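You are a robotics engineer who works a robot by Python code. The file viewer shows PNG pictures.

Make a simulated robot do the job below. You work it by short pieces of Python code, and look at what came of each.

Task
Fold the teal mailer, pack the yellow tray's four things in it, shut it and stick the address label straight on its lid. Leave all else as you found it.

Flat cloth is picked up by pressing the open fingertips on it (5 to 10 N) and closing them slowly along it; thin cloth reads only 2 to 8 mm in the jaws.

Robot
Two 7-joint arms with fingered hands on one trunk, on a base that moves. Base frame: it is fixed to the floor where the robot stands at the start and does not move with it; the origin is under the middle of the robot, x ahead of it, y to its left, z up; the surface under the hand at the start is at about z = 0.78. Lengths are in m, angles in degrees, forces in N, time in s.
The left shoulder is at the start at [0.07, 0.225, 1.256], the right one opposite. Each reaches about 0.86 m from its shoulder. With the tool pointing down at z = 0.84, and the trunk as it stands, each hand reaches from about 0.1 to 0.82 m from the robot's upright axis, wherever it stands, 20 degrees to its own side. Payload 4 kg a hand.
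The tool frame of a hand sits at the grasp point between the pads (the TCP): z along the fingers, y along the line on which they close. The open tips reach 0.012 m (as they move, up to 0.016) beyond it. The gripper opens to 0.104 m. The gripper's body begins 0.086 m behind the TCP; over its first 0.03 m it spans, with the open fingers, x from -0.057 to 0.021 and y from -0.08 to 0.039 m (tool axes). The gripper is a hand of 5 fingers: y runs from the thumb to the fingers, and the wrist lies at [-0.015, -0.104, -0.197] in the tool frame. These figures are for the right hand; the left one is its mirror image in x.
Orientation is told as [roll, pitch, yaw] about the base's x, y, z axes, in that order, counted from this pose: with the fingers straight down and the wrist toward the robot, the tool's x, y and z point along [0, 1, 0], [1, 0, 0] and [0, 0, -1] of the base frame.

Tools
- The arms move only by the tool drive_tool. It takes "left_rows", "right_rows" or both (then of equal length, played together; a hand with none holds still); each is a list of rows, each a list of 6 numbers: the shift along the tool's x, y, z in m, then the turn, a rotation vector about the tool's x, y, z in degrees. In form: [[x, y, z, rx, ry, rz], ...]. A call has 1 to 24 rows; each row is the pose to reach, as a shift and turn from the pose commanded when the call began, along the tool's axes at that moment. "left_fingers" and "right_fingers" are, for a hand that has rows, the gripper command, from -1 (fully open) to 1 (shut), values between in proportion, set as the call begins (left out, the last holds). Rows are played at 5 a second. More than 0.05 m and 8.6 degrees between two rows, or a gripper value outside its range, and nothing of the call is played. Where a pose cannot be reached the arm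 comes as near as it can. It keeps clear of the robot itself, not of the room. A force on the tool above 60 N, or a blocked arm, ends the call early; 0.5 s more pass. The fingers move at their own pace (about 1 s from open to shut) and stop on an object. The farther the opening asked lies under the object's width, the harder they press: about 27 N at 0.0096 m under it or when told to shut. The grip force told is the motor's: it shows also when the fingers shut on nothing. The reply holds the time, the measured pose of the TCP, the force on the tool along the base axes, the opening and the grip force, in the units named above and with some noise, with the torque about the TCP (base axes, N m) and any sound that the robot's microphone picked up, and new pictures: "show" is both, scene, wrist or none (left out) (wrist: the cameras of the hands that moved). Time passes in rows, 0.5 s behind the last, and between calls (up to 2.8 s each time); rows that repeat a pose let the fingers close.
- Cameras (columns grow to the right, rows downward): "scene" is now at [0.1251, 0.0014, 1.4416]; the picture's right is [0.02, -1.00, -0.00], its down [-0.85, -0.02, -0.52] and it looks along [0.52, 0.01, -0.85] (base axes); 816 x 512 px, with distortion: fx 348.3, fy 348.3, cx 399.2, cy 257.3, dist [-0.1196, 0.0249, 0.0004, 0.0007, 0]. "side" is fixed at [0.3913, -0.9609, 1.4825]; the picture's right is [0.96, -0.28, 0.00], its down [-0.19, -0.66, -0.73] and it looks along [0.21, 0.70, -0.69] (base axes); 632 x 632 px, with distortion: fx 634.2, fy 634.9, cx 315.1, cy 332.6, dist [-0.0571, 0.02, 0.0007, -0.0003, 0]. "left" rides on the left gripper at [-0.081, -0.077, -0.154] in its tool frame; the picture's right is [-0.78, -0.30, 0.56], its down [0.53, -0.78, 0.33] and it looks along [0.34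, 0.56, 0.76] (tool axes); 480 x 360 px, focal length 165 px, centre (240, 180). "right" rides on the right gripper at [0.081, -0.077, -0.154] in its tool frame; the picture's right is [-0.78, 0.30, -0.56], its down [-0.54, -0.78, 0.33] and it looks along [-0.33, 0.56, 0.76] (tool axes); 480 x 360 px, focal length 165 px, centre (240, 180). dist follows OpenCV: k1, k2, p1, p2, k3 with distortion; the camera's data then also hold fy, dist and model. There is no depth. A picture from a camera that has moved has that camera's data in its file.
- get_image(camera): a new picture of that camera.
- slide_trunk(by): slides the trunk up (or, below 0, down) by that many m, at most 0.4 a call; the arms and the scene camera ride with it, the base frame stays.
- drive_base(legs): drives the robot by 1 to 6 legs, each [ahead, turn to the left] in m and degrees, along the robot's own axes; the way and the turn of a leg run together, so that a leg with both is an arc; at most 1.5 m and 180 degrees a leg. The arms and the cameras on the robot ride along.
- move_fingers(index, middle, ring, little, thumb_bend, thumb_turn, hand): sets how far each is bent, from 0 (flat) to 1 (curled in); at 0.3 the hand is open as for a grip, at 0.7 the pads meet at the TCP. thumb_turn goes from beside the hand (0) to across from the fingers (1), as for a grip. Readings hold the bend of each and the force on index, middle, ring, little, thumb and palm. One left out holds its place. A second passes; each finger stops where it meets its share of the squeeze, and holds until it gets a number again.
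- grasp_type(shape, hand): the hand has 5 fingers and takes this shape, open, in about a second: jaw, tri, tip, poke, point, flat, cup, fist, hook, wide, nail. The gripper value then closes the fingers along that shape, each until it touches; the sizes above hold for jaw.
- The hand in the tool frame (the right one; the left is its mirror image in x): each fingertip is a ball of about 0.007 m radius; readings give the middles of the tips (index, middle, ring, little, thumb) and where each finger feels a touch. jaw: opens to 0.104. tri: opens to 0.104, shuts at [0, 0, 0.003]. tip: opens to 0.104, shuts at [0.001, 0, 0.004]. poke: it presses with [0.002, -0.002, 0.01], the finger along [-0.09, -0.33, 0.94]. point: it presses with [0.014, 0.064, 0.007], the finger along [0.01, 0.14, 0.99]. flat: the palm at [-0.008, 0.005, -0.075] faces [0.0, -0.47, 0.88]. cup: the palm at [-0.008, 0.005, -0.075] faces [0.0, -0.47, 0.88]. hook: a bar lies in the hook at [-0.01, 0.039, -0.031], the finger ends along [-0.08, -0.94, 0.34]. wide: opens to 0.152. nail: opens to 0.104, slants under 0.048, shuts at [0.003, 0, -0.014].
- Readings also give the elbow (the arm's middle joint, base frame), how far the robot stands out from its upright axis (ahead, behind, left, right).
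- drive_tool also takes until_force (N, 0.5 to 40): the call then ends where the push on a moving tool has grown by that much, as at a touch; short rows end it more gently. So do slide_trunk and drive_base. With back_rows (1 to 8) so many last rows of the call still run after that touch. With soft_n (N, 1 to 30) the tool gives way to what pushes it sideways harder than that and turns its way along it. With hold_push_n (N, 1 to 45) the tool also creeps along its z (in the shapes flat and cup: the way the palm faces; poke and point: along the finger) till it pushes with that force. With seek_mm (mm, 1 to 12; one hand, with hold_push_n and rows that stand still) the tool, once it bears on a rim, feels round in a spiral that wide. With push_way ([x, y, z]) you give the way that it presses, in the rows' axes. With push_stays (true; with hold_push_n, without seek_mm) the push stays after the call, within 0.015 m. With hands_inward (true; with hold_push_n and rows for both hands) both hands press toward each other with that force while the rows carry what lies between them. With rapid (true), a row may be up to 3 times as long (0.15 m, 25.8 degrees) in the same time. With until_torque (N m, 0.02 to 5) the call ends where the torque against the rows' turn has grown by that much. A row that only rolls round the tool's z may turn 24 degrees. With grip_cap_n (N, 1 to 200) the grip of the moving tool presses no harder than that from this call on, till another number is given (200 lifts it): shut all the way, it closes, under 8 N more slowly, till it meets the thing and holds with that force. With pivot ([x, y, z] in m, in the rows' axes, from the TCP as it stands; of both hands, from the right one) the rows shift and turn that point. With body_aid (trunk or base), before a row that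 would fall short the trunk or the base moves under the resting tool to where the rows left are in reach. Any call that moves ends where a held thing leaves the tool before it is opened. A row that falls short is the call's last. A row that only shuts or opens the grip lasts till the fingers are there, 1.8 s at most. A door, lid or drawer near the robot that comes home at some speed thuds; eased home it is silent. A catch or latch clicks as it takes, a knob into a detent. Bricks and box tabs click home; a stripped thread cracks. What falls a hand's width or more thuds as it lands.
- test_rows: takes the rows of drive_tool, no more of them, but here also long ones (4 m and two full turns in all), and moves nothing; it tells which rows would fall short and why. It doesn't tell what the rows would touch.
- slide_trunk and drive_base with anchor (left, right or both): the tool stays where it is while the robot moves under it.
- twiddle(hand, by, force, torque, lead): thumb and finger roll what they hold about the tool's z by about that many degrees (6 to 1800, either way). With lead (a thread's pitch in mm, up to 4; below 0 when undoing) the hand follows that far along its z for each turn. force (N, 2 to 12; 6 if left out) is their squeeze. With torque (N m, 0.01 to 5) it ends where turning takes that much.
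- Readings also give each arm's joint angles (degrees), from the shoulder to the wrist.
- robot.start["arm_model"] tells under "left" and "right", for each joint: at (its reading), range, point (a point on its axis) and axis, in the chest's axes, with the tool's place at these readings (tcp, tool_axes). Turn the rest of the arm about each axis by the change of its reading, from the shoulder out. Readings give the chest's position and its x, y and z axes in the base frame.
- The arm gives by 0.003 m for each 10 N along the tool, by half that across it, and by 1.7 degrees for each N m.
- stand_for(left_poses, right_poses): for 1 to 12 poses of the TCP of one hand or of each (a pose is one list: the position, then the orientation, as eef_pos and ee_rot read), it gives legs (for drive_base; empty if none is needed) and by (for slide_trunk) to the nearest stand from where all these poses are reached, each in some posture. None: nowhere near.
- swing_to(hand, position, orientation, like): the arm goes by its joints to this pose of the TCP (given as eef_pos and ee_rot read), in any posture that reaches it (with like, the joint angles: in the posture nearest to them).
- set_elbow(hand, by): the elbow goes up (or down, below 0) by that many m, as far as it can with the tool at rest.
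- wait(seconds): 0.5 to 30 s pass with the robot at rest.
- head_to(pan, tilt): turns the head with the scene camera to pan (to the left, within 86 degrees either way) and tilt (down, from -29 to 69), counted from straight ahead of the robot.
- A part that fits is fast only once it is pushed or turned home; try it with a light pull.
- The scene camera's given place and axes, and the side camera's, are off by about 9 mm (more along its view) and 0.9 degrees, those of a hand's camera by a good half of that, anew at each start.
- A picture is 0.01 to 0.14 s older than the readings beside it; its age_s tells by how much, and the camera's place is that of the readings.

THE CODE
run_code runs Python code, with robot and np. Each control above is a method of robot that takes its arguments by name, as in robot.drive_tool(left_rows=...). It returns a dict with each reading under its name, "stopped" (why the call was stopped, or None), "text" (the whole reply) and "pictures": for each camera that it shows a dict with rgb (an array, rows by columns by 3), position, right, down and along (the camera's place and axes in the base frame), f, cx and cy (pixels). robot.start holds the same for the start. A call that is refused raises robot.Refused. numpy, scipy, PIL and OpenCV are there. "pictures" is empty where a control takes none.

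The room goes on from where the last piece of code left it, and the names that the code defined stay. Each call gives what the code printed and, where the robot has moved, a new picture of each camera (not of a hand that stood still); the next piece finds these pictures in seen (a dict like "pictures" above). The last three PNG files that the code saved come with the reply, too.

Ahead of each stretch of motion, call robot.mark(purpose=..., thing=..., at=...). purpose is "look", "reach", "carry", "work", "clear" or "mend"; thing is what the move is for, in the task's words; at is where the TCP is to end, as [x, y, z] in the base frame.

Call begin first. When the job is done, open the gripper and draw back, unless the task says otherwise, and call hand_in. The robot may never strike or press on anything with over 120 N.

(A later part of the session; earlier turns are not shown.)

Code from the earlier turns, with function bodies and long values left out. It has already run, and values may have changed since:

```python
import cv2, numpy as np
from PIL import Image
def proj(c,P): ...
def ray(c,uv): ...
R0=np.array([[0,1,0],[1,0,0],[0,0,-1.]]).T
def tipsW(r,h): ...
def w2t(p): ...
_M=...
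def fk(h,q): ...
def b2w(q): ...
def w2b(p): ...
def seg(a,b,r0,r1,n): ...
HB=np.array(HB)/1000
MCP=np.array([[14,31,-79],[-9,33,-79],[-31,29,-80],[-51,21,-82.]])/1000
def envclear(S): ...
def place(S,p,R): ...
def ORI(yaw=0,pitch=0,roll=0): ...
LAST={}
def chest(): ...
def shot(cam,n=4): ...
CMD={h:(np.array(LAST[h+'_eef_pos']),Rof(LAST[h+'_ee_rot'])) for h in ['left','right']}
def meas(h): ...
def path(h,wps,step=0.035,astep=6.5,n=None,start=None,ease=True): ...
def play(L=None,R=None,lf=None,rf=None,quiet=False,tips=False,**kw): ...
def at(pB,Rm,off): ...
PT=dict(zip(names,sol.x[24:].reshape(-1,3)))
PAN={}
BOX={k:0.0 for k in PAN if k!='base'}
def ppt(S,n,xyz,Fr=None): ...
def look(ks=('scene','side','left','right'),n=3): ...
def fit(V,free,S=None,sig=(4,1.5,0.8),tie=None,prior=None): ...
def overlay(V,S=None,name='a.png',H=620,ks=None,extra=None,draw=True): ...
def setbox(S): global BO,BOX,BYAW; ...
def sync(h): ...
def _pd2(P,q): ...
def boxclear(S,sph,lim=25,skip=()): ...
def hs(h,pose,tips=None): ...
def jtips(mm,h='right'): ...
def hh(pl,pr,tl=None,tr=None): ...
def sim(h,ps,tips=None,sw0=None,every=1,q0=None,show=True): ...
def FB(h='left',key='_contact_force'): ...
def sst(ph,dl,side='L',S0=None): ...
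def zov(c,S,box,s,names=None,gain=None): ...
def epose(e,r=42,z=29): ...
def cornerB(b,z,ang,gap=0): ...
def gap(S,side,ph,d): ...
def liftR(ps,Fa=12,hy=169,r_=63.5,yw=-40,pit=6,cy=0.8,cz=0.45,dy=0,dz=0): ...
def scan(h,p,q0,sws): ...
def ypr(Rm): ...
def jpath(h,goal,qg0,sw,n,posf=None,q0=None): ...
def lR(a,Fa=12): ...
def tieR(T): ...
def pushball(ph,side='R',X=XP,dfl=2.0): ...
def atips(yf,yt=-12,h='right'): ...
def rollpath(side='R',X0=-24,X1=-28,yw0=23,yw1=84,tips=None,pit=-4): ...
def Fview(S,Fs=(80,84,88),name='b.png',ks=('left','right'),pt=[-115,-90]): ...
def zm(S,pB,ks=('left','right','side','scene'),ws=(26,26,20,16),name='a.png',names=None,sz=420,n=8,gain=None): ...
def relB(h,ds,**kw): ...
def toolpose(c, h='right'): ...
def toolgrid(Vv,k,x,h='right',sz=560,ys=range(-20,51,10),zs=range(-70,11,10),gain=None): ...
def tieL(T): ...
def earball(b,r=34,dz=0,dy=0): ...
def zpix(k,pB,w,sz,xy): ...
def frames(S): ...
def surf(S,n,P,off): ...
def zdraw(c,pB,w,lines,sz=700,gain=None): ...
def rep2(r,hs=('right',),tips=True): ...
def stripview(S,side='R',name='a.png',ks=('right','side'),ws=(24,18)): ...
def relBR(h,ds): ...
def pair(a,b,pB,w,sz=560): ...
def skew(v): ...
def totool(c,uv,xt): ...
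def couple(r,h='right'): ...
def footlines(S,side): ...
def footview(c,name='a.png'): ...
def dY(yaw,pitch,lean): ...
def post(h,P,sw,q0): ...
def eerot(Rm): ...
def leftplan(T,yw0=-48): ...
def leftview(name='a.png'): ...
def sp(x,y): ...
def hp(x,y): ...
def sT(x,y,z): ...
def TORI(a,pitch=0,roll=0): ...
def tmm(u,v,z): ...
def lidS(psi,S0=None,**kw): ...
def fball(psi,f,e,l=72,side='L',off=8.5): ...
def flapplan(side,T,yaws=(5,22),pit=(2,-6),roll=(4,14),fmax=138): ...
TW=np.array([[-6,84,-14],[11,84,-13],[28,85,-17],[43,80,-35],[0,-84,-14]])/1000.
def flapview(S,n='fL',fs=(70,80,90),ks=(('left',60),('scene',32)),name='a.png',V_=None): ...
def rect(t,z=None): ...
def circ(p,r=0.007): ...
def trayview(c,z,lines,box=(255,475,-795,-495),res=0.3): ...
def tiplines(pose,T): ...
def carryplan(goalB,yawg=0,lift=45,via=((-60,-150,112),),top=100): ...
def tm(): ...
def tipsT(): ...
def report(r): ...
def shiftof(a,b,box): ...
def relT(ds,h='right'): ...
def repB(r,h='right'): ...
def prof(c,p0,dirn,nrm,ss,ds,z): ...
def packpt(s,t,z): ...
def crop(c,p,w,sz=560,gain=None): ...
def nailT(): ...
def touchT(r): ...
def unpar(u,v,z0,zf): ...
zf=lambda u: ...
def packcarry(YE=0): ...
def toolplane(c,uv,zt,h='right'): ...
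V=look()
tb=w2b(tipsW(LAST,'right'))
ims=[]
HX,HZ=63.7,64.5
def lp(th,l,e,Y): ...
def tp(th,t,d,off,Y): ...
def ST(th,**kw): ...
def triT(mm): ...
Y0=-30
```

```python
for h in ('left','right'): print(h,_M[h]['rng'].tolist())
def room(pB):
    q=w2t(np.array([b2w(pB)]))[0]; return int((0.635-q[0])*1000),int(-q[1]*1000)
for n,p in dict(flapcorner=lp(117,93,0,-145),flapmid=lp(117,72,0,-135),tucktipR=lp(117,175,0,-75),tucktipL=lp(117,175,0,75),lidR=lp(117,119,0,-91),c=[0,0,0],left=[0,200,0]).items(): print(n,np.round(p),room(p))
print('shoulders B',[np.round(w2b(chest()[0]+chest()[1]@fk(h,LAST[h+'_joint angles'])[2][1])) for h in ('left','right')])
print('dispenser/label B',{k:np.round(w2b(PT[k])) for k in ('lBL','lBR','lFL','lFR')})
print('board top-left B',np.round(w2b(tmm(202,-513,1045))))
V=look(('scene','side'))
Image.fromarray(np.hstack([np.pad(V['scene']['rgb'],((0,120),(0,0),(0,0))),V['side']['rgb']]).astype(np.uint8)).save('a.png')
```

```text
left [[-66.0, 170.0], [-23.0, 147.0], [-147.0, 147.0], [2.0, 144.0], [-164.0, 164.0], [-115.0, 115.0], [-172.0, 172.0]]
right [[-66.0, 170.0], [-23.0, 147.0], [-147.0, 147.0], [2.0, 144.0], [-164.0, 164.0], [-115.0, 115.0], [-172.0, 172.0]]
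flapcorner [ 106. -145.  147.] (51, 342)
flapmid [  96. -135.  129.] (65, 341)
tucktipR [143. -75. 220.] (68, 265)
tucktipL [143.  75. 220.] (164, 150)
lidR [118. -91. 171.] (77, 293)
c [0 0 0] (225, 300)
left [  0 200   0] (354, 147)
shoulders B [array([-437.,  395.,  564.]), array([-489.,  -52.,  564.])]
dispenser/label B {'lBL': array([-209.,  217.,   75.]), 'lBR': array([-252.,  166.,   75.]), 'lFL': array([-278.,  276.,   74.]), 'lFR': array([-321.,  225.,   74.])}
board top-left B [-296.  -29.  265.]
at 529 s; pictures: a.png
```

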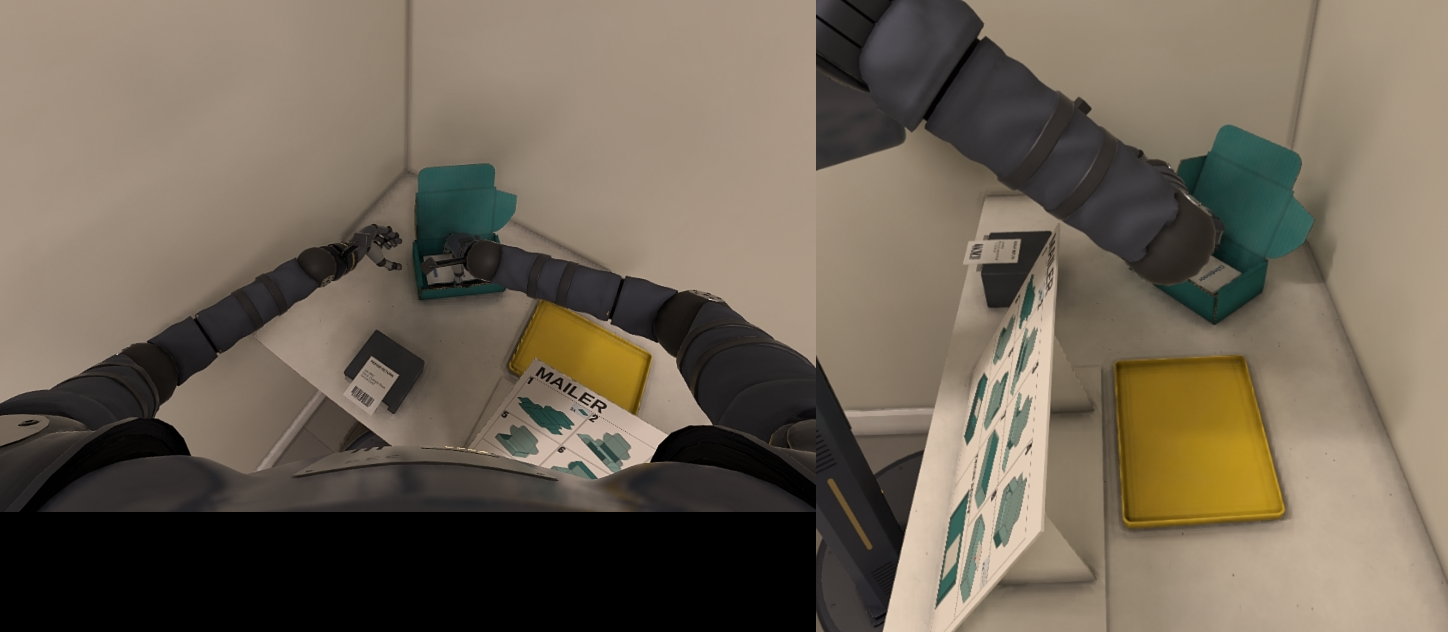

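```python
import linecache
ks=[k for k in linecache.cache if k.startswith('code')]
ks=sorted(ks,key=lambda k:int(''.join(c for c in k if c.isdigit()) or 0))
print(len(ks),ks[-3:])
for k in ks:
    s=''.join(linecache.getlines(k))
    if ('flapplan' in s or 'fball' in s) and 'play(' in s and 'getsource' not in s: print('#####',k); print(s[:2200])
```

```text
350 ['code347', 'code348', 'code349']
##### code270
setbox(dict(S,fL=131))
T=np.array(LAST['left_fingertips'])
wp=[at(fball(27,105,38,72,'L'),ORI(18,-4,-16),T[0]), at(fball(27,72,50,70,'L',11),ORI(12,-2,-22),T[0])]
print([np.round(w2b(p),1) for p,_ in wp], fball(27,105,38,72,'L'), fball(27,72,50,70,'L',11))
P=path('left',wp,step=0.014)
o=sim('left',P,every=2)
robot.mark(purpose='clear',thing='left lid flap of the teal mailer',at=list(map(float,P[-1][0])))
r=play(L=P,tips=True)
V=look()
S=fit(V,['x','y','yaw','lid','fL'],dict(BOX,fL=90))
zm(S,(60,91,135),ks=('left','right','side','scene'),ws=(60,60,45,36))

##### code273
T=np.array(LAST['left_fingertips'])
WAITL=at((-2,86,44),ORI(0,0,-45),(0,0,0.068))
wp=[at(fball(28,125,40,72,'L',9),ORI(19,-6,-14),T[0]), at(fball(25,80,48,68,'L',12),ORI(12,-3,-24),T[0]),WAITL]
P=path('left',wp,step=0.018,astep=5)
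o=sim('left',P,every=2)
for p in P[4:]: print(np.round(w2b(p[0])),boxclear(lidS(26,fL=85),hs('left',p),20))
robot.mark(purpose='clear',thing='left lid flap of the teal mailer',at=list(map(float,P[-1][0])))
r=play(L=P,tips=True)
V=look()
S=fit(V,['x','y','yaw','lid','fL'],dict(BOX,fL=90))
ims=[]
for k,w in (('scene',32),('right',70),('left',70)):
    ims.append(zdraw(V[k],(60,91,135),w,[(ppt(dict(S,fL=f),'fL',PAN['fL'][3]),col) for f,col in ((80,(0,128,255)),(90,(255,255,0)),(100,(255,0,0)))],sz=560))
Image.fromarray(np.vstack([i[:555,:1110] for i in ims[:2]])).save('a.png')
at 529 s; pictures: none, as the robot has not moved
```

```python
HOLD0=at((-2,86,44),ORI(0,0,-45),(0,0,-0.012))
print(boxclear(BOX,hs('left',CMD['left'],TW),40),{k:int(v*1000) for k,v in envclear(hs('left',CMD['left'],TW)).items()},hh(CMD['left'],meas('right'),TW))
robot.mark(purpose='reach',thing='teal mailer (steady its left end)',at=list(map(float,HOLD0[0])))
r=robot.grasp_type(shape='wide',hand='left'); repB(r,'left')
TW=np.array(LAST['left_fingertips']); print(np.round(TW*1000,1).tolist(),LAST['left_bend'])
V=look(n=6)
ims=[crop(V['scene'],CMD['left'][0]+[0,0,0.03],60),crop(V['right'],CMD['left'][0]+[0,0,0.03],90)]
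c=V['left']; 
Image.fromarray(np.hstack(ims)).save('a.png')
Image.fromarray(zov(c,None,(0,0,480,360),2.4)).save('b.png')
```

```text
{} {'wall': 81, 'back': 244, 'board': 301, 'disp': 85} (86, 'cam', 'cam')
t 529.8 stop None  [] 
  TCP B [ 13.3 145.2  91. ] ypr [ -2.6  -0.3 -44.7] F [ 0.09 -0.27  0.3 ] w 0.1509 grip 0.0 ff [0.1, 0.1, 0.0, 0.1, 0.0, 0.1] sw 55 ('wall', 34) 
  tips B [[94.3, 146.8, 106.2], [92.6, 156.8, 91.6], [-69.3, 159.9, 99.0]] 
  touch []
[[-6.6, 80.9, -14.2], [10.7, 78.7, -10.8], [26.4, 77.6, -12.5], [44.3, 72.8, -31.9], [1.8, -83.2, -13.7]] [0.15, 0.18, 0.17, 0.07, 0.0, 1.0]
at 530 s; pictures: scene, right, left, side, a.png, b.png
```

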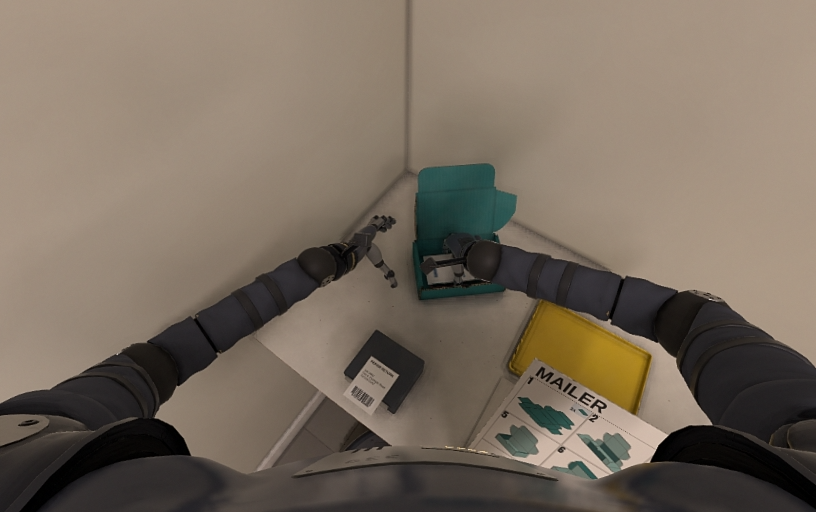

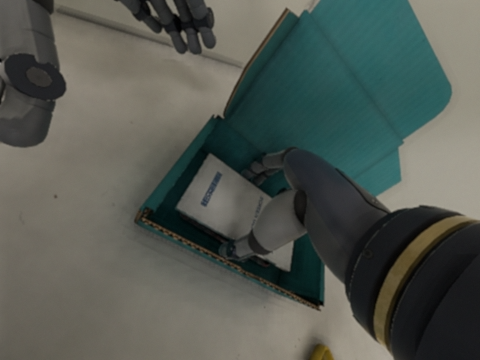

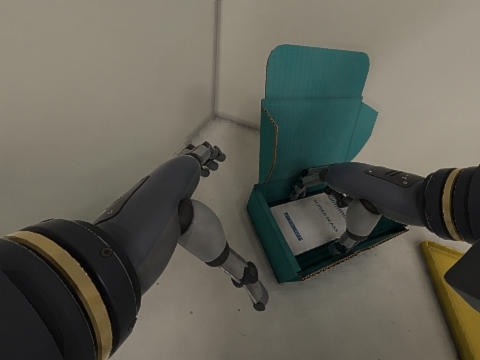

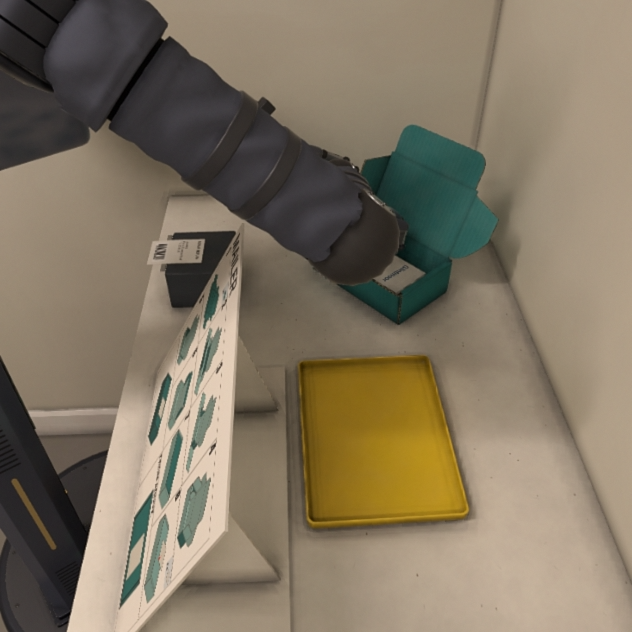

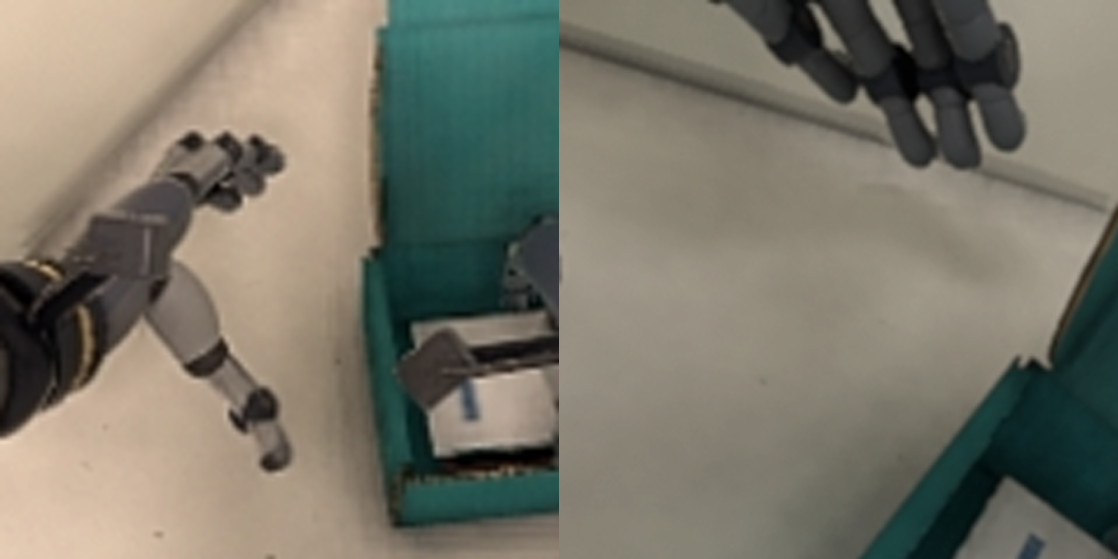

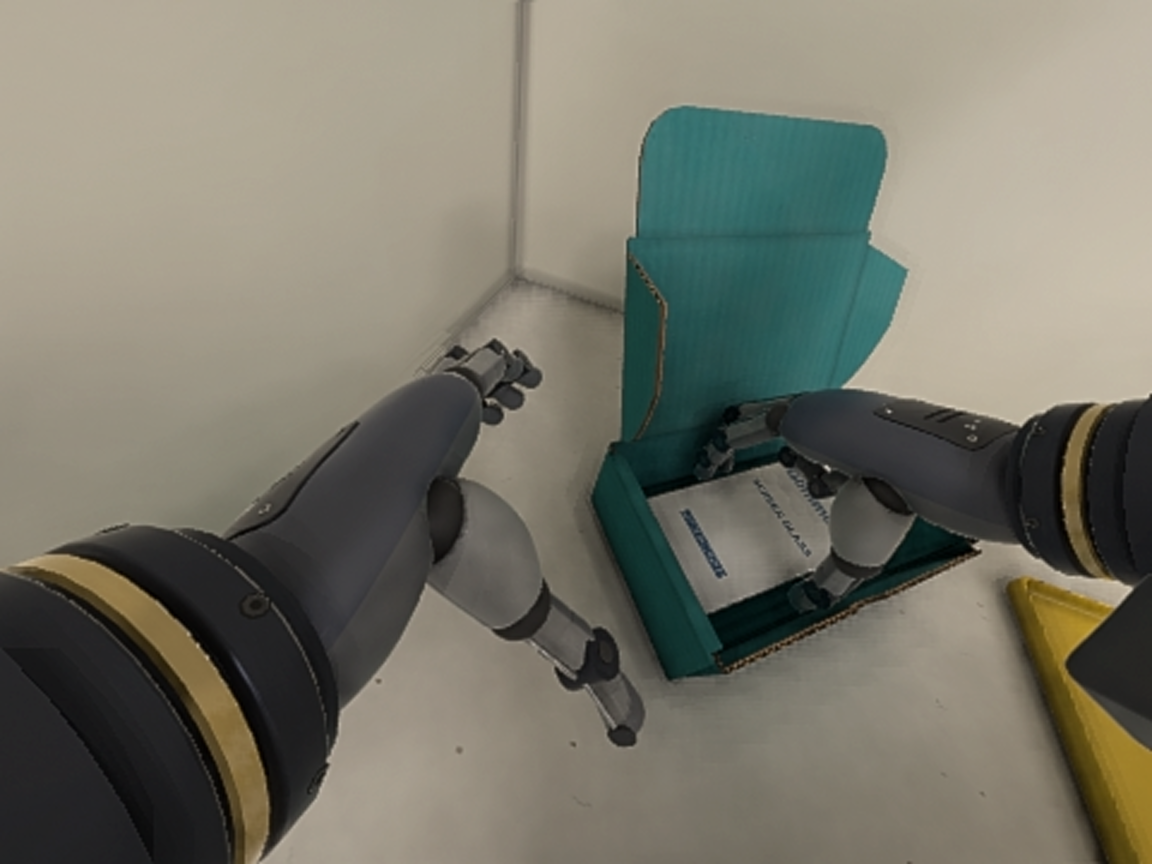

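```python
pL,RL=meas('left')
c=V['scene']; u0,v0=proj(c,np.array([CMD['left'][0]+[0,0,0.03]]))[0].astype(int); s=560/120
def sc(u,v): return np.array([u0-60+(u+.5)/s-.5,v0-60+(v+.5)/s-.5])
def lf_(u,v): return np.array([(u+.5)/2.4-.5,(v+.5)/2.4-.5])
pts=dict(thtip=((275,458),(623,733)),thIP=((256,407),(592,665)),thMCP=((208,358),(525,610)),thbase=((160,280),(447,515)),itip=((272,157),(531,375)),iPIP=((226,150),(497,352)),iMCP=((178,186),(463,385)))
def xplane(c,uv,x):
    d=ray(c,np.array([uv]))[0] if np.ndim(ray(c,np.array([uv])))>1 else ray(c,np.array([uv])); o=RL.T@(np.array(c['position'])-pL); d=RL.T@d; return (o+d*(x-o[0])/d[0])*1000
for n,(a,b) in pts.items():
    x=0.001 if n[0]=='t' else -0.009
    try: print(n,np.round(xplane(V['scene'],sc(*a),x)),np.round(xplane(V['left'],lf_(*b),x)))
    except Exception as e: print(n,e,list(V['left'].keys())); break
```

```text
thtip [  1. -84. -14.] [  1. -85. -14.]
thIP [  1. -62. -25.] [  1. -63. -21.]
thMCP [  1. -47. -54.] [  1. -44. -51.]
thbase [  1. -17. -82.] [  1. -15. -78.]
itip [ -9.  80. -16.] [ -9.  78. -16.]
iPIP [ -9.  69. -48.] [ -9.  77. -42.]
iMCP [ -9.  32. -79.] [ -9.  37. -71.]
at 530 s; pictures: none, as the robot has not moved
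```

```python
def widesph(T):
    T=np.array(T); S=[]
    def chain(P,rs,n=4):
        for i in range(len(P)-1): S.extend(seg(P[i],P[i+1],rs[i],rs[i+1],n))
    chain(np.array([[.001,-.016,-.080],[.001,-.045,-.052],[.001,-.062,-.023],T[4]]),[.016,.010,.009,.008])
    for i,mx in enumerate((-.012,.009,.030,.050)):
        d=T[i]-np.array([T[i][0],.081,-.014]); 
        chain(np.array([[mx,.033,-.078],[(mx+T[i][0])/2,.070,-.046]+d*.55,[T[i][0],.079,-.029]+d*.85,T[i]]),[.010,.009,.008,.007])
    B=HB.copy(); B[:,0]*=-1
    return np.vstack([np.array(S),B[:16],B[19:]])
def bclear(S,sph,names,lim=10):
    Fr=frames(S); out={}
    for n,(Rm,t) in Fr.items():
        q=(sph[:,:3]*1000-t)@Rm; d=np.hypot(_pd2(PAN[n][3],q[:,:2]),q[:,2])-1.3-sph[:,3]*1000
        for g,(a,b) in names.items():
            i=d[a:b].argmin()
            if d[a+i]<lim and d[a+i]<out.get(g,(99,))[0]: out[g]=(round(float(d[a+i]),1),n,int(i))
    return out
WN=dict(thumb=(0,12),idx=(12,24),mid=(24,36),ring=(36,48),lit=(48,60),palm=(60,80))
WS=widesph(TW); print(len(WS))
for yaw,pit,roll,ip in ((0,6,-45,(76,90,50)),(0,7,-45,(76,88,47)),(3,7,-45,(76,91,47)),(0,7,-38,(76,91,47)),(0,8,-38,(76,90,45))):
    P=at(ip,ORI(yaw,pit,roll),TW[0]); W_=place(WS,*P)
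    print(yaw,pit,roll,'TCP',np.round(w2b(P[0])),'tips',np.round(w2b(P[0]+TW@P[1].T)).astype(int).tolist(),'IP',np.round(w2b(W_[8,:3])),'\n   ',bclear(BOX,W_,WN))
HOLD=at((76,90,48),ORI(0,7,-42),TW[0])
PRE=(HOLD[0]-HOLD[1]@np.array([0,0,0.03]),HOLD[1])
LP=path('left',[PRE,HOLD],step=0.015)
o=sim('left',LP,TW)
for p in LP: print(bclear(BOX,place(WS,*p),WN))
```

```text
80
0 6 -45 TCP [-6. 85. 44.] tips [[76, 90, 50], [72, 100, 36], [70, 112, 26], [65, 139, 27], [-88, 96, 61]] IP [-66. 102.  66.] 
    {'thumb': (-6.2, 'oL', 7), 'idx': (0.1, 'B', 6), 'mid': (1.2, 'B', 10), 'ring': (4.7, 'oL', 11)}
0 7 -45 TCP [-6. 83. 42.] tips [[76, 88, 47], [72, 98, 33], [70, 110, 23], [65, 137, 25], [-88, 94, 61]] IP [-66. 100.  65.] 
    {'thumb': (-6.7, 'eFL', 7), 'idx': (-0.8, 'B', 5), 'mid': (0.6, 'B', 10), 'ring': (2.9, 'oL', 11)}
3 7 -45 TCP [-6. 81. 42.] tips [[76, 91, 47], [72, 101, 33], [69, 113, 23], [63, 139, 25], [-88, 88, 61]] IP [-66.  95.  65.] 
    {'thumb': (-6.4, 'F', 7), 'idx': (0.1, 'B', 6), 'mid': (0.6, 'eBL', 11), 'ring': (4.3, 'oL', 11)}
0 7 -38 TCP [-6. 87. 42.] tips [[76, 91, 47], [72, 103, 34], [70, 116, 26], [66, 142, 31], [-88, 97, 61]] IP [-66. 102.  67.] 
    {'thumb': (-6.3, 'oL', 7), 'idx': (0.1, 'B', 6), 'mid': (1.5, 'B', 11), 'ring': (7.9, 'oL', 11)}
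0 8 -38 TCP [-6. 86. 41.] tips [[76, 90, 45], [72, 102, 32], [70, 115, 24], [66, 141, 29], [-87, 96, 62]] IP [-65. 101.  67.] 
    {'thumb': (-6.7, 'oL', 7), 'idx': (-0.6, 'B', 5), 'mid': (1.2, 'eBL', 11), 'ring': (6.8, 'oL', 11)}
   0 [  6. 139.  88.] e0.000 q [24, 28, -55, 85, 26, -25, 72] sw52 arm ('wall', 41) hand ('wall', 87)
   1 [  3. 129.  83.] e0.000 q [24, 26, -55, 84, 25, -28, 72] sw50 arm ('wall', 49) hand ('disp', 90)
   2 [ -0. 119.  76.] e0.000 q [24, 24, -55, 83, 24, -30, 73] sw48 arm ('wall', 57) hand ('disp', 95)
   3 [ -3. 108.  67.] e0.000 q [24, 21, -55, 81, 23, -32, 74] sw46 arm ('wall', 66) hand ('disp', 100)
   4 [-5. 99. 59.] e0.000 q [24, 19, -55, 79, 22, -32, 74] sw44 arm ('wall', 74) hand ('disp', 95)
   5 [-6. 91. 51.] e0.000 q [24, 18, -55, 77, 21, -31, 74] sw43 arm ('wall', 81) hand ('disp', 89)
   6 [-6. 85. 43.] e0.000 q [24, 16, -55, 75, 21, -29, 74] sw42 arm ('wall', 87) hand ('disp', 83)
{}
{}
{}
{}
{'idx': (5.8, 'B', 11), 'mid': (8.9, 'oL', 11)}
{'thumb': (1.3, 'oL', 7), 'idx': (3.6, 'B', 9), 'mid': (3.4, 'eBL', 11)}
{'thumb': (-6.4, 'oL', 7), 'idx': (0.1, 'B', 6), 'mid': (1.1, 'B', 11), 'ring': (5.6, 'oL', 11)}
at 530 s; pictures: none, as the robot has not moved
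```

```python
TWc=TW+np.array([[0,-.006,.004]]*4+[[0,.007,.006]])
HOLD=at((81,89,45),ORI(0,11,-42),TW[0])
for T_ in (TW,TWc):
    W_=place(widesph(T_),*HOLD); print('TCP',np.round(w2b(HOLD[0])),'tips',np.round(w2b(HOLD[0]+T_@HOLD[1].T)).astype(int).tolist(),'IP',np.round(w2b(W_[8,:3])),'\n   ',bclear(BOX,W_,WN))
PRE=(HOLD[0]-HOLD[1]@np.array([0,0,0.025]),HOLD[1])
TR=triT(85); I85=TR[0]
sync('right'); Ra=CMD['right'][1]
def fplanR(T,fmax=168):
    out=[]
    for f,psi,e,o in ((-5,27,46,(-22,2,0)),(8,22,45,(-22,1,2)),(25,18,43,(-21,0,5)),(45,15,41,(-20,-1,8)),(65,14,39,(-19,-2,11)),(85,16,37,(-19,-3,14)),(105,19,36,(-19,-4,15)),(125,24,35,(-20,-6,14)),(145,29,35,(-21,-7,12)),(fmax,34,35,(-20,-9,10))):
        out.append((f,psi,at(fball(psi,f,e,72,'R'),ORI(*o),T[0])))
    return out
FP=fplanR(TR)
b0=fball(27,-5,46,72,'R',off=14); Q0_=FP[0][2][1]
wp=[(b2w([-1.5,14,70]),Ra),(b2w([5,-25,112]),ORI(-5,0,0)),at([70,-135,140],ORI(-17,0,0),I85),at([106,-160,143],Q0_,I85),at(b0,Q0_,I85)]
RP=path('right',wp,step=0.028)
o=sim('right',RP+[p for _,_,p in FP],TR,every=1)
for p in RP: print(np.round(w2b(p[0]+p[1]@I85)),boxclear(BOX,hs('right',p,TR),14,skip=('base',)))
for f,psi,p in FP: print(f,np.round(w2b(p[0]+p[1]@I85)),boxclear(lidS(psi,fR=f),hs('right',p,TR),12),hh(HOLD,p,TW,TR))
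```

```text
TCP [-1. 84. 46.] tips [[81, 89, 45], [76, 100, 32], [73, 112, 23], [69, 139, 26], [-81, 95, 70]] IP [-59. 101.  74.] 
    {'thumb': (-2.1, 'oL', 7), 'idx': (4.6, 'B', 5), 'mid': (5.2, 'B', 11), 'ring': (7.0, 'oL', 11)}
TCP [-1. 84. 46.] tips [[75, 86, 43], [70, 97, 30], [67, 110, 21], [63, 136, 24], [-75, 91, 65]] IP [-59. 101.  74.] 
    {'thumb': (-5.4, 'F', 10), 'idx': (-0.1, 'B', 5), 'mid': (-1.2, 'B', 11), 'ring': (0.7, 'oL', 11)}
   0 [-3. 15. 59.] e0.000 q [44, 31, -80, 87, 15, -53, 67] sw72 arm ('board', 80) hand ('board', 142)
   1 [-1. 13. 76.] e0.000 q [45, 32, -80, 89, 16, -56, 67] sw72 arm ('board', 87) hand ('board', 145)
   2 [ 2. -0. 94.] e0.000 q [46, 33, -79, 92, 18, -59, 67] sw73 arm ('board', 98) hand ('board', 148)
   3 [  4. -21. 110.] e0.000 q [47, 36, -77, 94, 20, -61, 68] sw73 arm ('board', 111) hand ('back', 147)
   4 [  6. -44. 121.] e0.000 q [47, 38, -76, 95, 21, -62, 68] sw75 arm ('board', 123) hand ('back', 129)
   5 [  6. -74. 130.] e0.000 q [48, 42, -75, 96, 23, -62, 69] sw76 arm ('board', 131) hand ('back', 109)
   6 [   8. -103.  137.] e0.000 q [48, 45, -74, 96, 24, -62, 69] sw78 arm ('board', 138) hand ('back', 88)
   7 [  17. -123.  143.] e0.000 q [49, 45, -73, 95, 26, -62, 69] sw78 arm ('board', 142) hand ('back', 68)
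   8 [  38. -136.  146.] e0.000 q [51, 43, -72, 89, 29, -62, 68] sw77 arm ('board', 146) hand ('back', 42)
   9 [  57. -147.  148.] e0.000 q [53, 41, -71, 84, 31, -62, 66] sw77 arm ('back', 133) hand ('back', 20)
   10 [  60. -141.  142.] e0.000 q [53, 40, -72, 82, 31, -62, 67] sw76 arm ('back', 135) hand ('back', 21)
   11 [  64. -122.  126.] e0.000 q [52, 36, -72, 80, 28, -62, 68] sw75 arm ('board', 137) hand ('back', 30)
   12 [  59. -123.  128.] e0.000 q [52, 37, -72, 81, 28, -62, 69] sw75 arm ('board', 138) hand ('back', 33)
   13 [  44. -124.  135.] e0.000 q [50, 41, -72, 87, 27, -62, 72] sw76 arm ('board', 138) hand ('back', 44)
   14 [  27. -122.  139.] e0.000 q [48, 45, -71, 93, 26, -60, 74] sw77 arm ('board', 137) hand ('back', 59)
   15 [  11. -115.  142.] e0.000 q [45, 48, -70, 97, 24, -57, 77] sw78 arm ('board', 135) hand ('back', 75)
   16 [   1. -105.  143.] e0.000 q [43, 49, -70, 100, 22, -55, 79] sw78 arm ('board', 132) hand ('back', 89)
   17 [ -1. -93. 143.] e0.000 q [41, 49, -69, 101, 20, -52, 82] sw78 arm ('board', 127) hand ('back', 98)
   18 [  3. -80. 143.] e0.000 q [40, 48, -69, 101, 18, -52, 84] sw76 arm ('board', 122) hand ('back', 104)
   19 [ 13. -67. 141.] e0.000 q [40, 45, -69, 100, 13, -55, 86] sw74 arm ('board', 113) hand ('back', 106)
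   20 [ 26. -56. 137.] e0.000 q [41, 40, -69, 97, 11, -59, 86] sw71 arm ('board', 107) hand ('back', 105)
   21 [ 42. -48. 128.] e0.000 q [42, 37, -70, 93, 7, -58, 85] sw70 arm ('board', 102) hand ('back', 100)
[47. 22. 56.] {'F': (6, 'thtip'), 'B': (6, 'mid'), 'lid': (6, 'mid')}
[49. 19. 73.] {'F': (12, 'thtip'), 'B': (9, 'midtip'), 'lid': (8, 'midtip')}
[52.  4. 91.] {}
[ 55. -19. 106.] {}
[ 57. -45. 117.] {}
[ 56. -77. 126.] {}
[  58. -109.  134.] {}
[  66. -131.  139.] {}
[  87. -147.  142.] {'fR': (9, 'idxtip')}
[ 105. -159.  143.] {'fR': (6, 'idxtip')}
[ 108. -154.  137.] {'fR': (0, 'idx')}
[ 112. -136.  120.] {'fR': (-3, 'idx')}
-5 [ 108. -136.  123.] {'fR': (-7, 'idx')} (130, 'cam', 'cam')
8 [  93. -137.  130.] {'fR': (-6, 'idx')} (131, 'cam', 'cam')
25 [  76. -134.  136.] {'fR': (-5, 'idx')} (134, 'cam', 'cam')
45 [  60. -126.  140.] {'fR': (-3, 'idx')} (136, 'cam', 'cam')
65 [  50. -115.  142.] {'fR': (-1, 'idx')} (137, 'cam', 'cam')
85 [  49. -103.  144.] {'fR': (0, 'idxtip')} (134, 'cam', 'cam')
105 [ 52. -90. 145.] {'fR': (1, 'idxtip')} (125, 'cam', 'cam')
125 [ 62. -78. 144.] {'fR': (0, 'idxtip')} (104, 'cam', 'cam')
145 [ 75. -67. 141.] {'fR': (1, 'idxtip')} (82, 'cam', 'cam')
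168 [ 91. -59. 133.] {'lid': (8, 'idxtip'), 'fR': (1, 'idxtip')} (62, 'cam', 'cam')
at 530 s; pictures: none, as the robot has not moved
```

```python
b0=fball(27,-5,46,72,'R',off=17)
wp=[(b2w([-1.5,14.5,70]),Ra),(b2w([5,-25,112]),ORI(-5,0,0)),at([70,-137,140],ORI(-17,0,0),I85),at([106,-161,141],Q0_,I85)]
RP=path('right',wp,step=0.026)
RP=[(b2w([-2,15,47]),Ra)]+RP
H6=(HOLD[0]-HOLD[1]@np.array([0,0,0.007]),HOLD[1])
LP=path('left',[PRE,H6],n=len(RP))
print(len(RP),[np.round(w2b(p)).astype(int).tolist() for p,_ in RP])
print([hh(a,b,TW,TR)[0] for a,b in zip(LP,RP)])
robot.mark(purpose='reach',thing='teal mailer: right lid flap (left hand steadies the box)',at=list(map(float,RP[-1][0])))
r=play(L=LP,R=RP,quiet=True); repB(r,'right'); repB(r,'left')
print(np.round(np.array(LAST['right_fingertips'])*1000,1).tolist())
V=look(n=5)
S=fit(V,['x','y','yaw','lid','F'],BOX)
overlay(V,S)
```

```text
13 [[-2, 15, 47], [-3, 15, 57], [-1, 14, 73], [1, 5, 88], [3, -12, 104], [6, -31, 115], [6, -56, 125], [6, -83, 133], [8, -107, 139], [15, -123, 142], [27, -132, 145], [42, -140, 146], [58, -148, 146]]
[78, 70, 60, 55, 61, 71, 87, 106, 122, 133, 139, 148, 159]
t 533.5 stop None  [] 
  TCP B [  56.8 -150.5  147. ] ypr [-22.    1.8  -0.3] F [-0.09 -0.18  0.9 ] w 0.0852 grip 0.1 ff [0.0, 0.0, 0.1, 0.1, 0.0, 0.0] sw 77 ('back', 132) 
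  tips B [[106.4, -160.4, 141.1], [100.0, -177.7, 142.0], [10.7, -131.8, 145.3]] 
  touch []
t 533.5 stop None  [] 
  TCP B [ 3.6 87.8 51.9] ypr [ -0.1  10.8 -41.6] F [-0.53 -0.19  0.2 ] w 0.1514 grip 0.0 ff [0.0, 0.0, 0.0, 0.1, 0.0, 0.0] sw 46 ('wall', 73) 
  tips B [[87.1, 93.3, 51.0], [84.2, 104.8, 39.0], [-76.0, 97.3, 79.0]] 
  touch []
[[9.4, 49.8, 4.3], [-9.0, 50.3, 3.5], [-25.4, -7.5, -55.7], [-35.8, -7.6, -61.8], [0.1, -49.7, 3.3]]
fit {'x': 748.5, 'y': -141.4, 'yaw': 25.9, 'lid': -24.5, 'F': 78.8} sd [0.2 0.1 0.1 0.2 1.3] rms 0.079
at 534 s; pictures: scene, right, left, side, a.png
```

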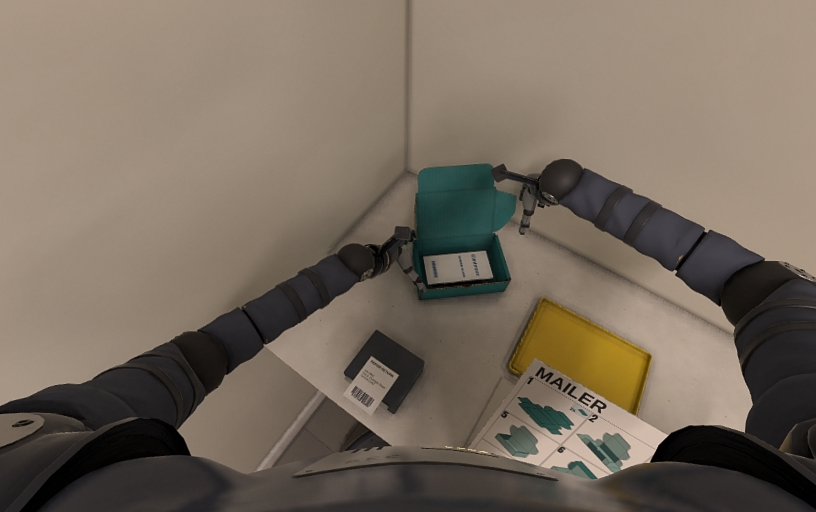

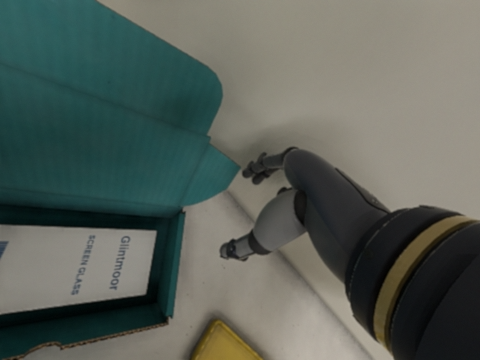

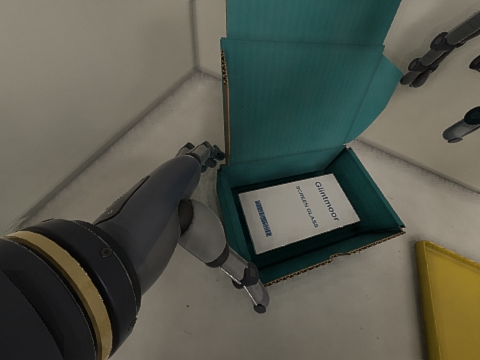

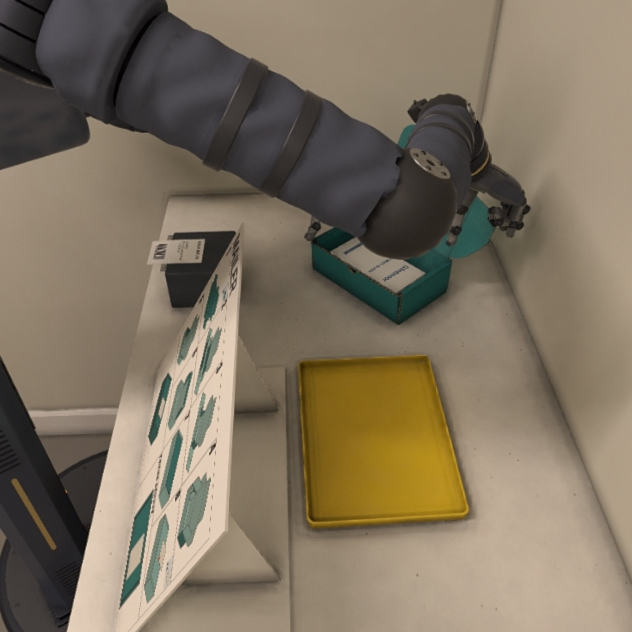

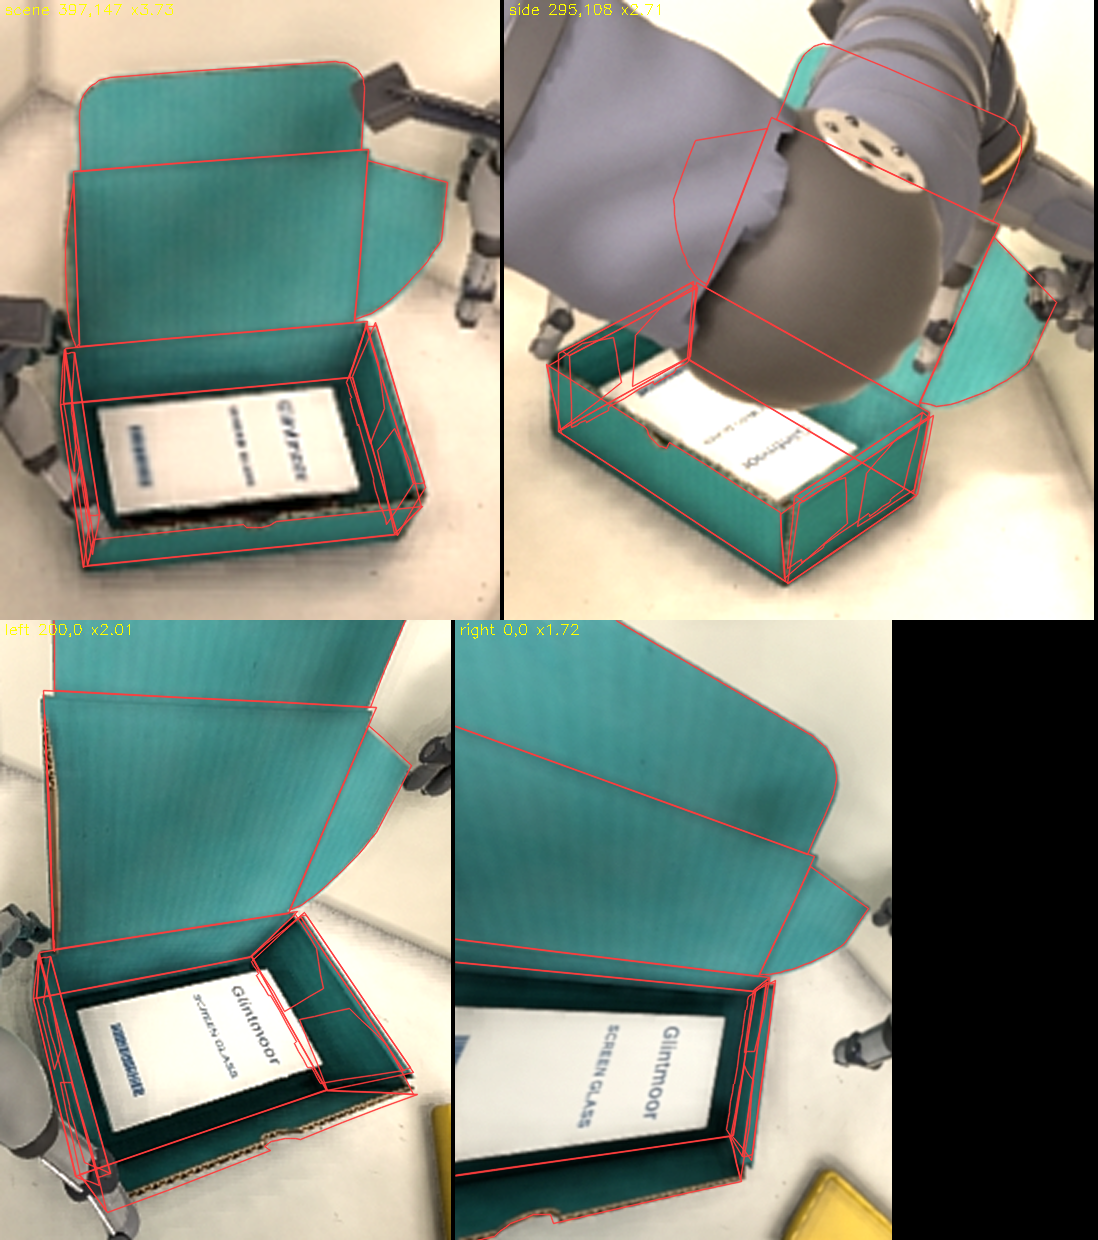

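```python
cl=shot('left',12); cr=shot('right',12); cs=shot('scene',12)
def gam(c,box,s):
    x0,y0,x1,y1=box; a=(np.clip(c['rgb'][y0:y1,x0:x1]/255.,0,1)**0.45*330).clip(0,255).astype(np.uint8); return cv2.resize(a,None,fx=s,fy=s,interpolation=cv2.INTER_CUBIC)
Image.fromarray(gam(cl,(205,135,420,310),5)).save('a.png')
Image.fromarray(gam(cr,(0,195,200,360),5)).save('b.png')
Image.fromarray(gam(cs,(395,220,525,310),8)).save('c.png')
```

```text
at 534 s; pictures: a.png, b.png, c.png
```

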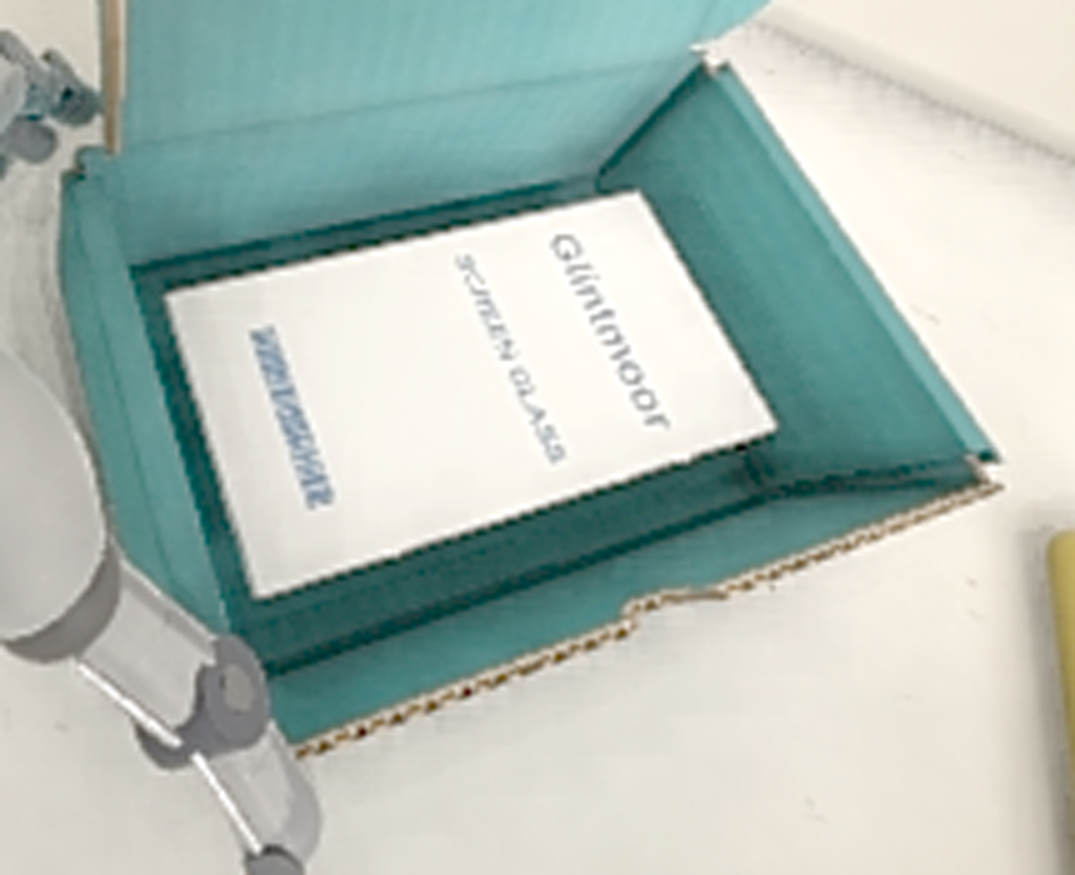

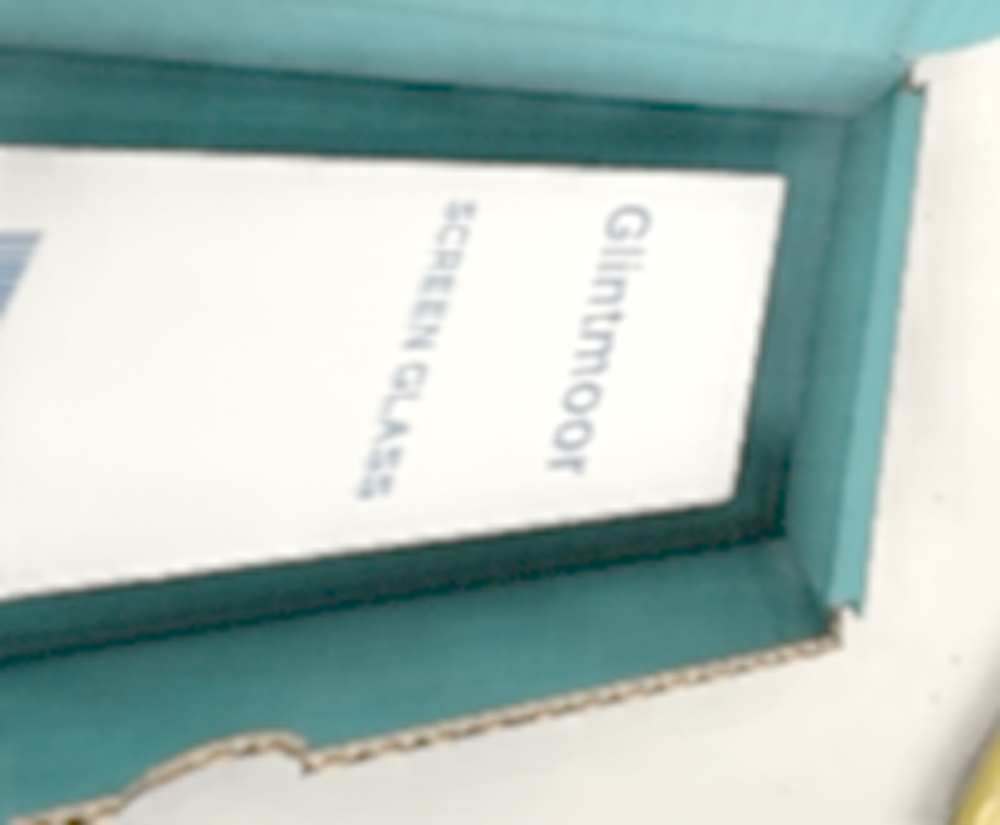

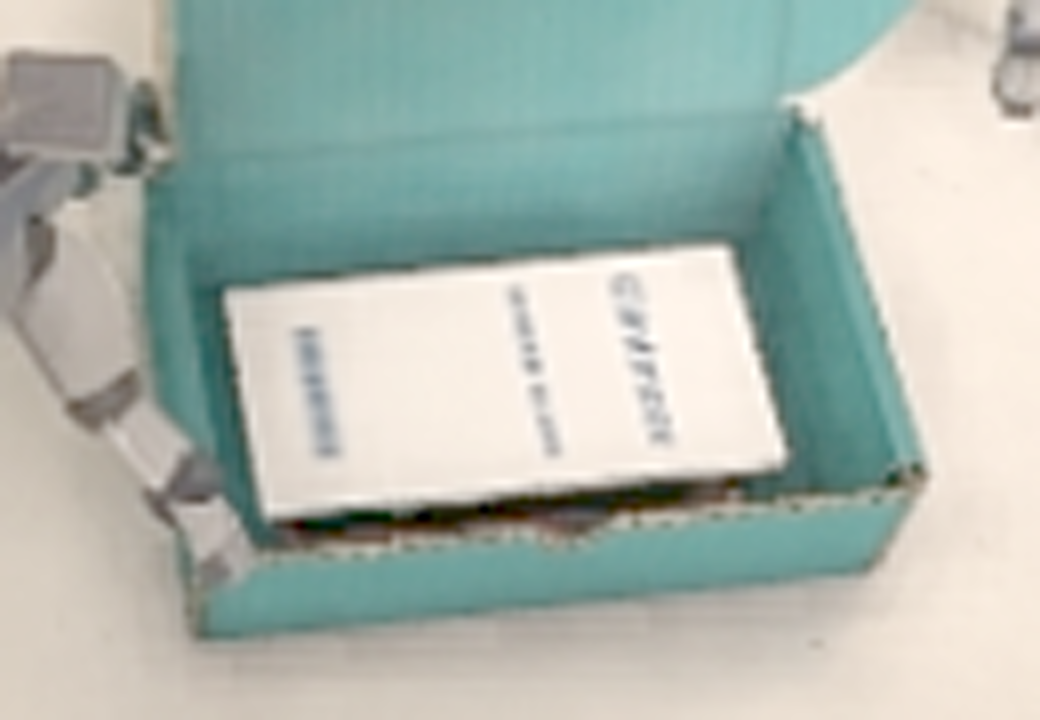

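```python
setbox(dict(BOX,x=748.0,y=-141.3,yaw=25.85,lid=-24.8))
sync('left'); sync('right')
HOLD=at((80,89,45),ORI(0,11,-42),TW[0])
robot.mark(purpose='reach',thing='teal mailer (steady its left end)',at=list(map(float,HOLD[0])))
r=play(L=path('left',[HOLD],n=2),until_force=2.5,quiet=True); repB(r,'left')
if True:
    r=robot.drive_tool(left_rows=[[0]*6]*2,left_fingers=-0.6,grip_cap_n=9); repB(r,'left')
p,Rm=meas('left'); print([None if t is None else np.round(w2b(p+Rm@np.array(t)),1).tolist() for t in (r.get('left_touch') or [])], LAST['left_bend'], FB('left','_moment'))
V=look(n=5)
S=fit(V,['x','y','yaw','lid','F'],BOX)
Image.fromarray(np.hstack([zdraw(V['left'],(0,95,60),75,[],sz=600)[:599,:599],crop(V['scene'],b2w((0,95,60)),45,600)])).save('a.png')
```

```text
t 534.3 stop None  [] 
  TCP B [-2.5 84.5 43.5] ypr [ -0.1  10.9 -42.3] F [-1.97  0.06 -0.2 ] w 0.1514 grip 0.0 ff [0.0, 0.0, 0.0, 0.0, 0.2, 0.0] sw 46 ('wall', 78) 
  tips B [[81.0, 90.1, 42.4], [78.1, 101.4, 30.3], [-82.1, 94.2, 70.7]] 
  touch []
t 535.4 stop None  [] 
  TCP B [-2.1 85.5 45.4] ypr [ -0.1  11.  -42.4] F [0.11 1.84 3.7 ] w 0.1355 grip 4.8 ff [3.0, 0.7, 0.6, 0.1, 5.3, 0.0] sw 46 ('wall', 77) 
  tips B [[69.7, 84.4, 39.8], [65.4, 95.6, 27.5], [-76.9, 91.0, 67.5]] 
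  touch [[-9.4, 59.2, -28.6], [12.0, 63.8, -3.5], [23.9, 63.8, -0.3], None, [1.3, -71.9, -8.5]]
[[61.2, 97.7, 61.1], [59.5, 96.5, 27.8], [57.5, 103.2, 17.6], None, [-71.7, 92.4, 64.4]] [0.23, 0.24, 0.25, 0.25, 0.0, 1.0] [0.04 0.18 0.01]
fit {'x': 747.4, 'y': -142.5, 'yaw': 25.4, 'lid': -20.7, 'F': 90.3} sd [0.2 0.1 0.1 0.1 0.3] rms 0.073
at 536 s; pictures: scene, left, side, a.png
```

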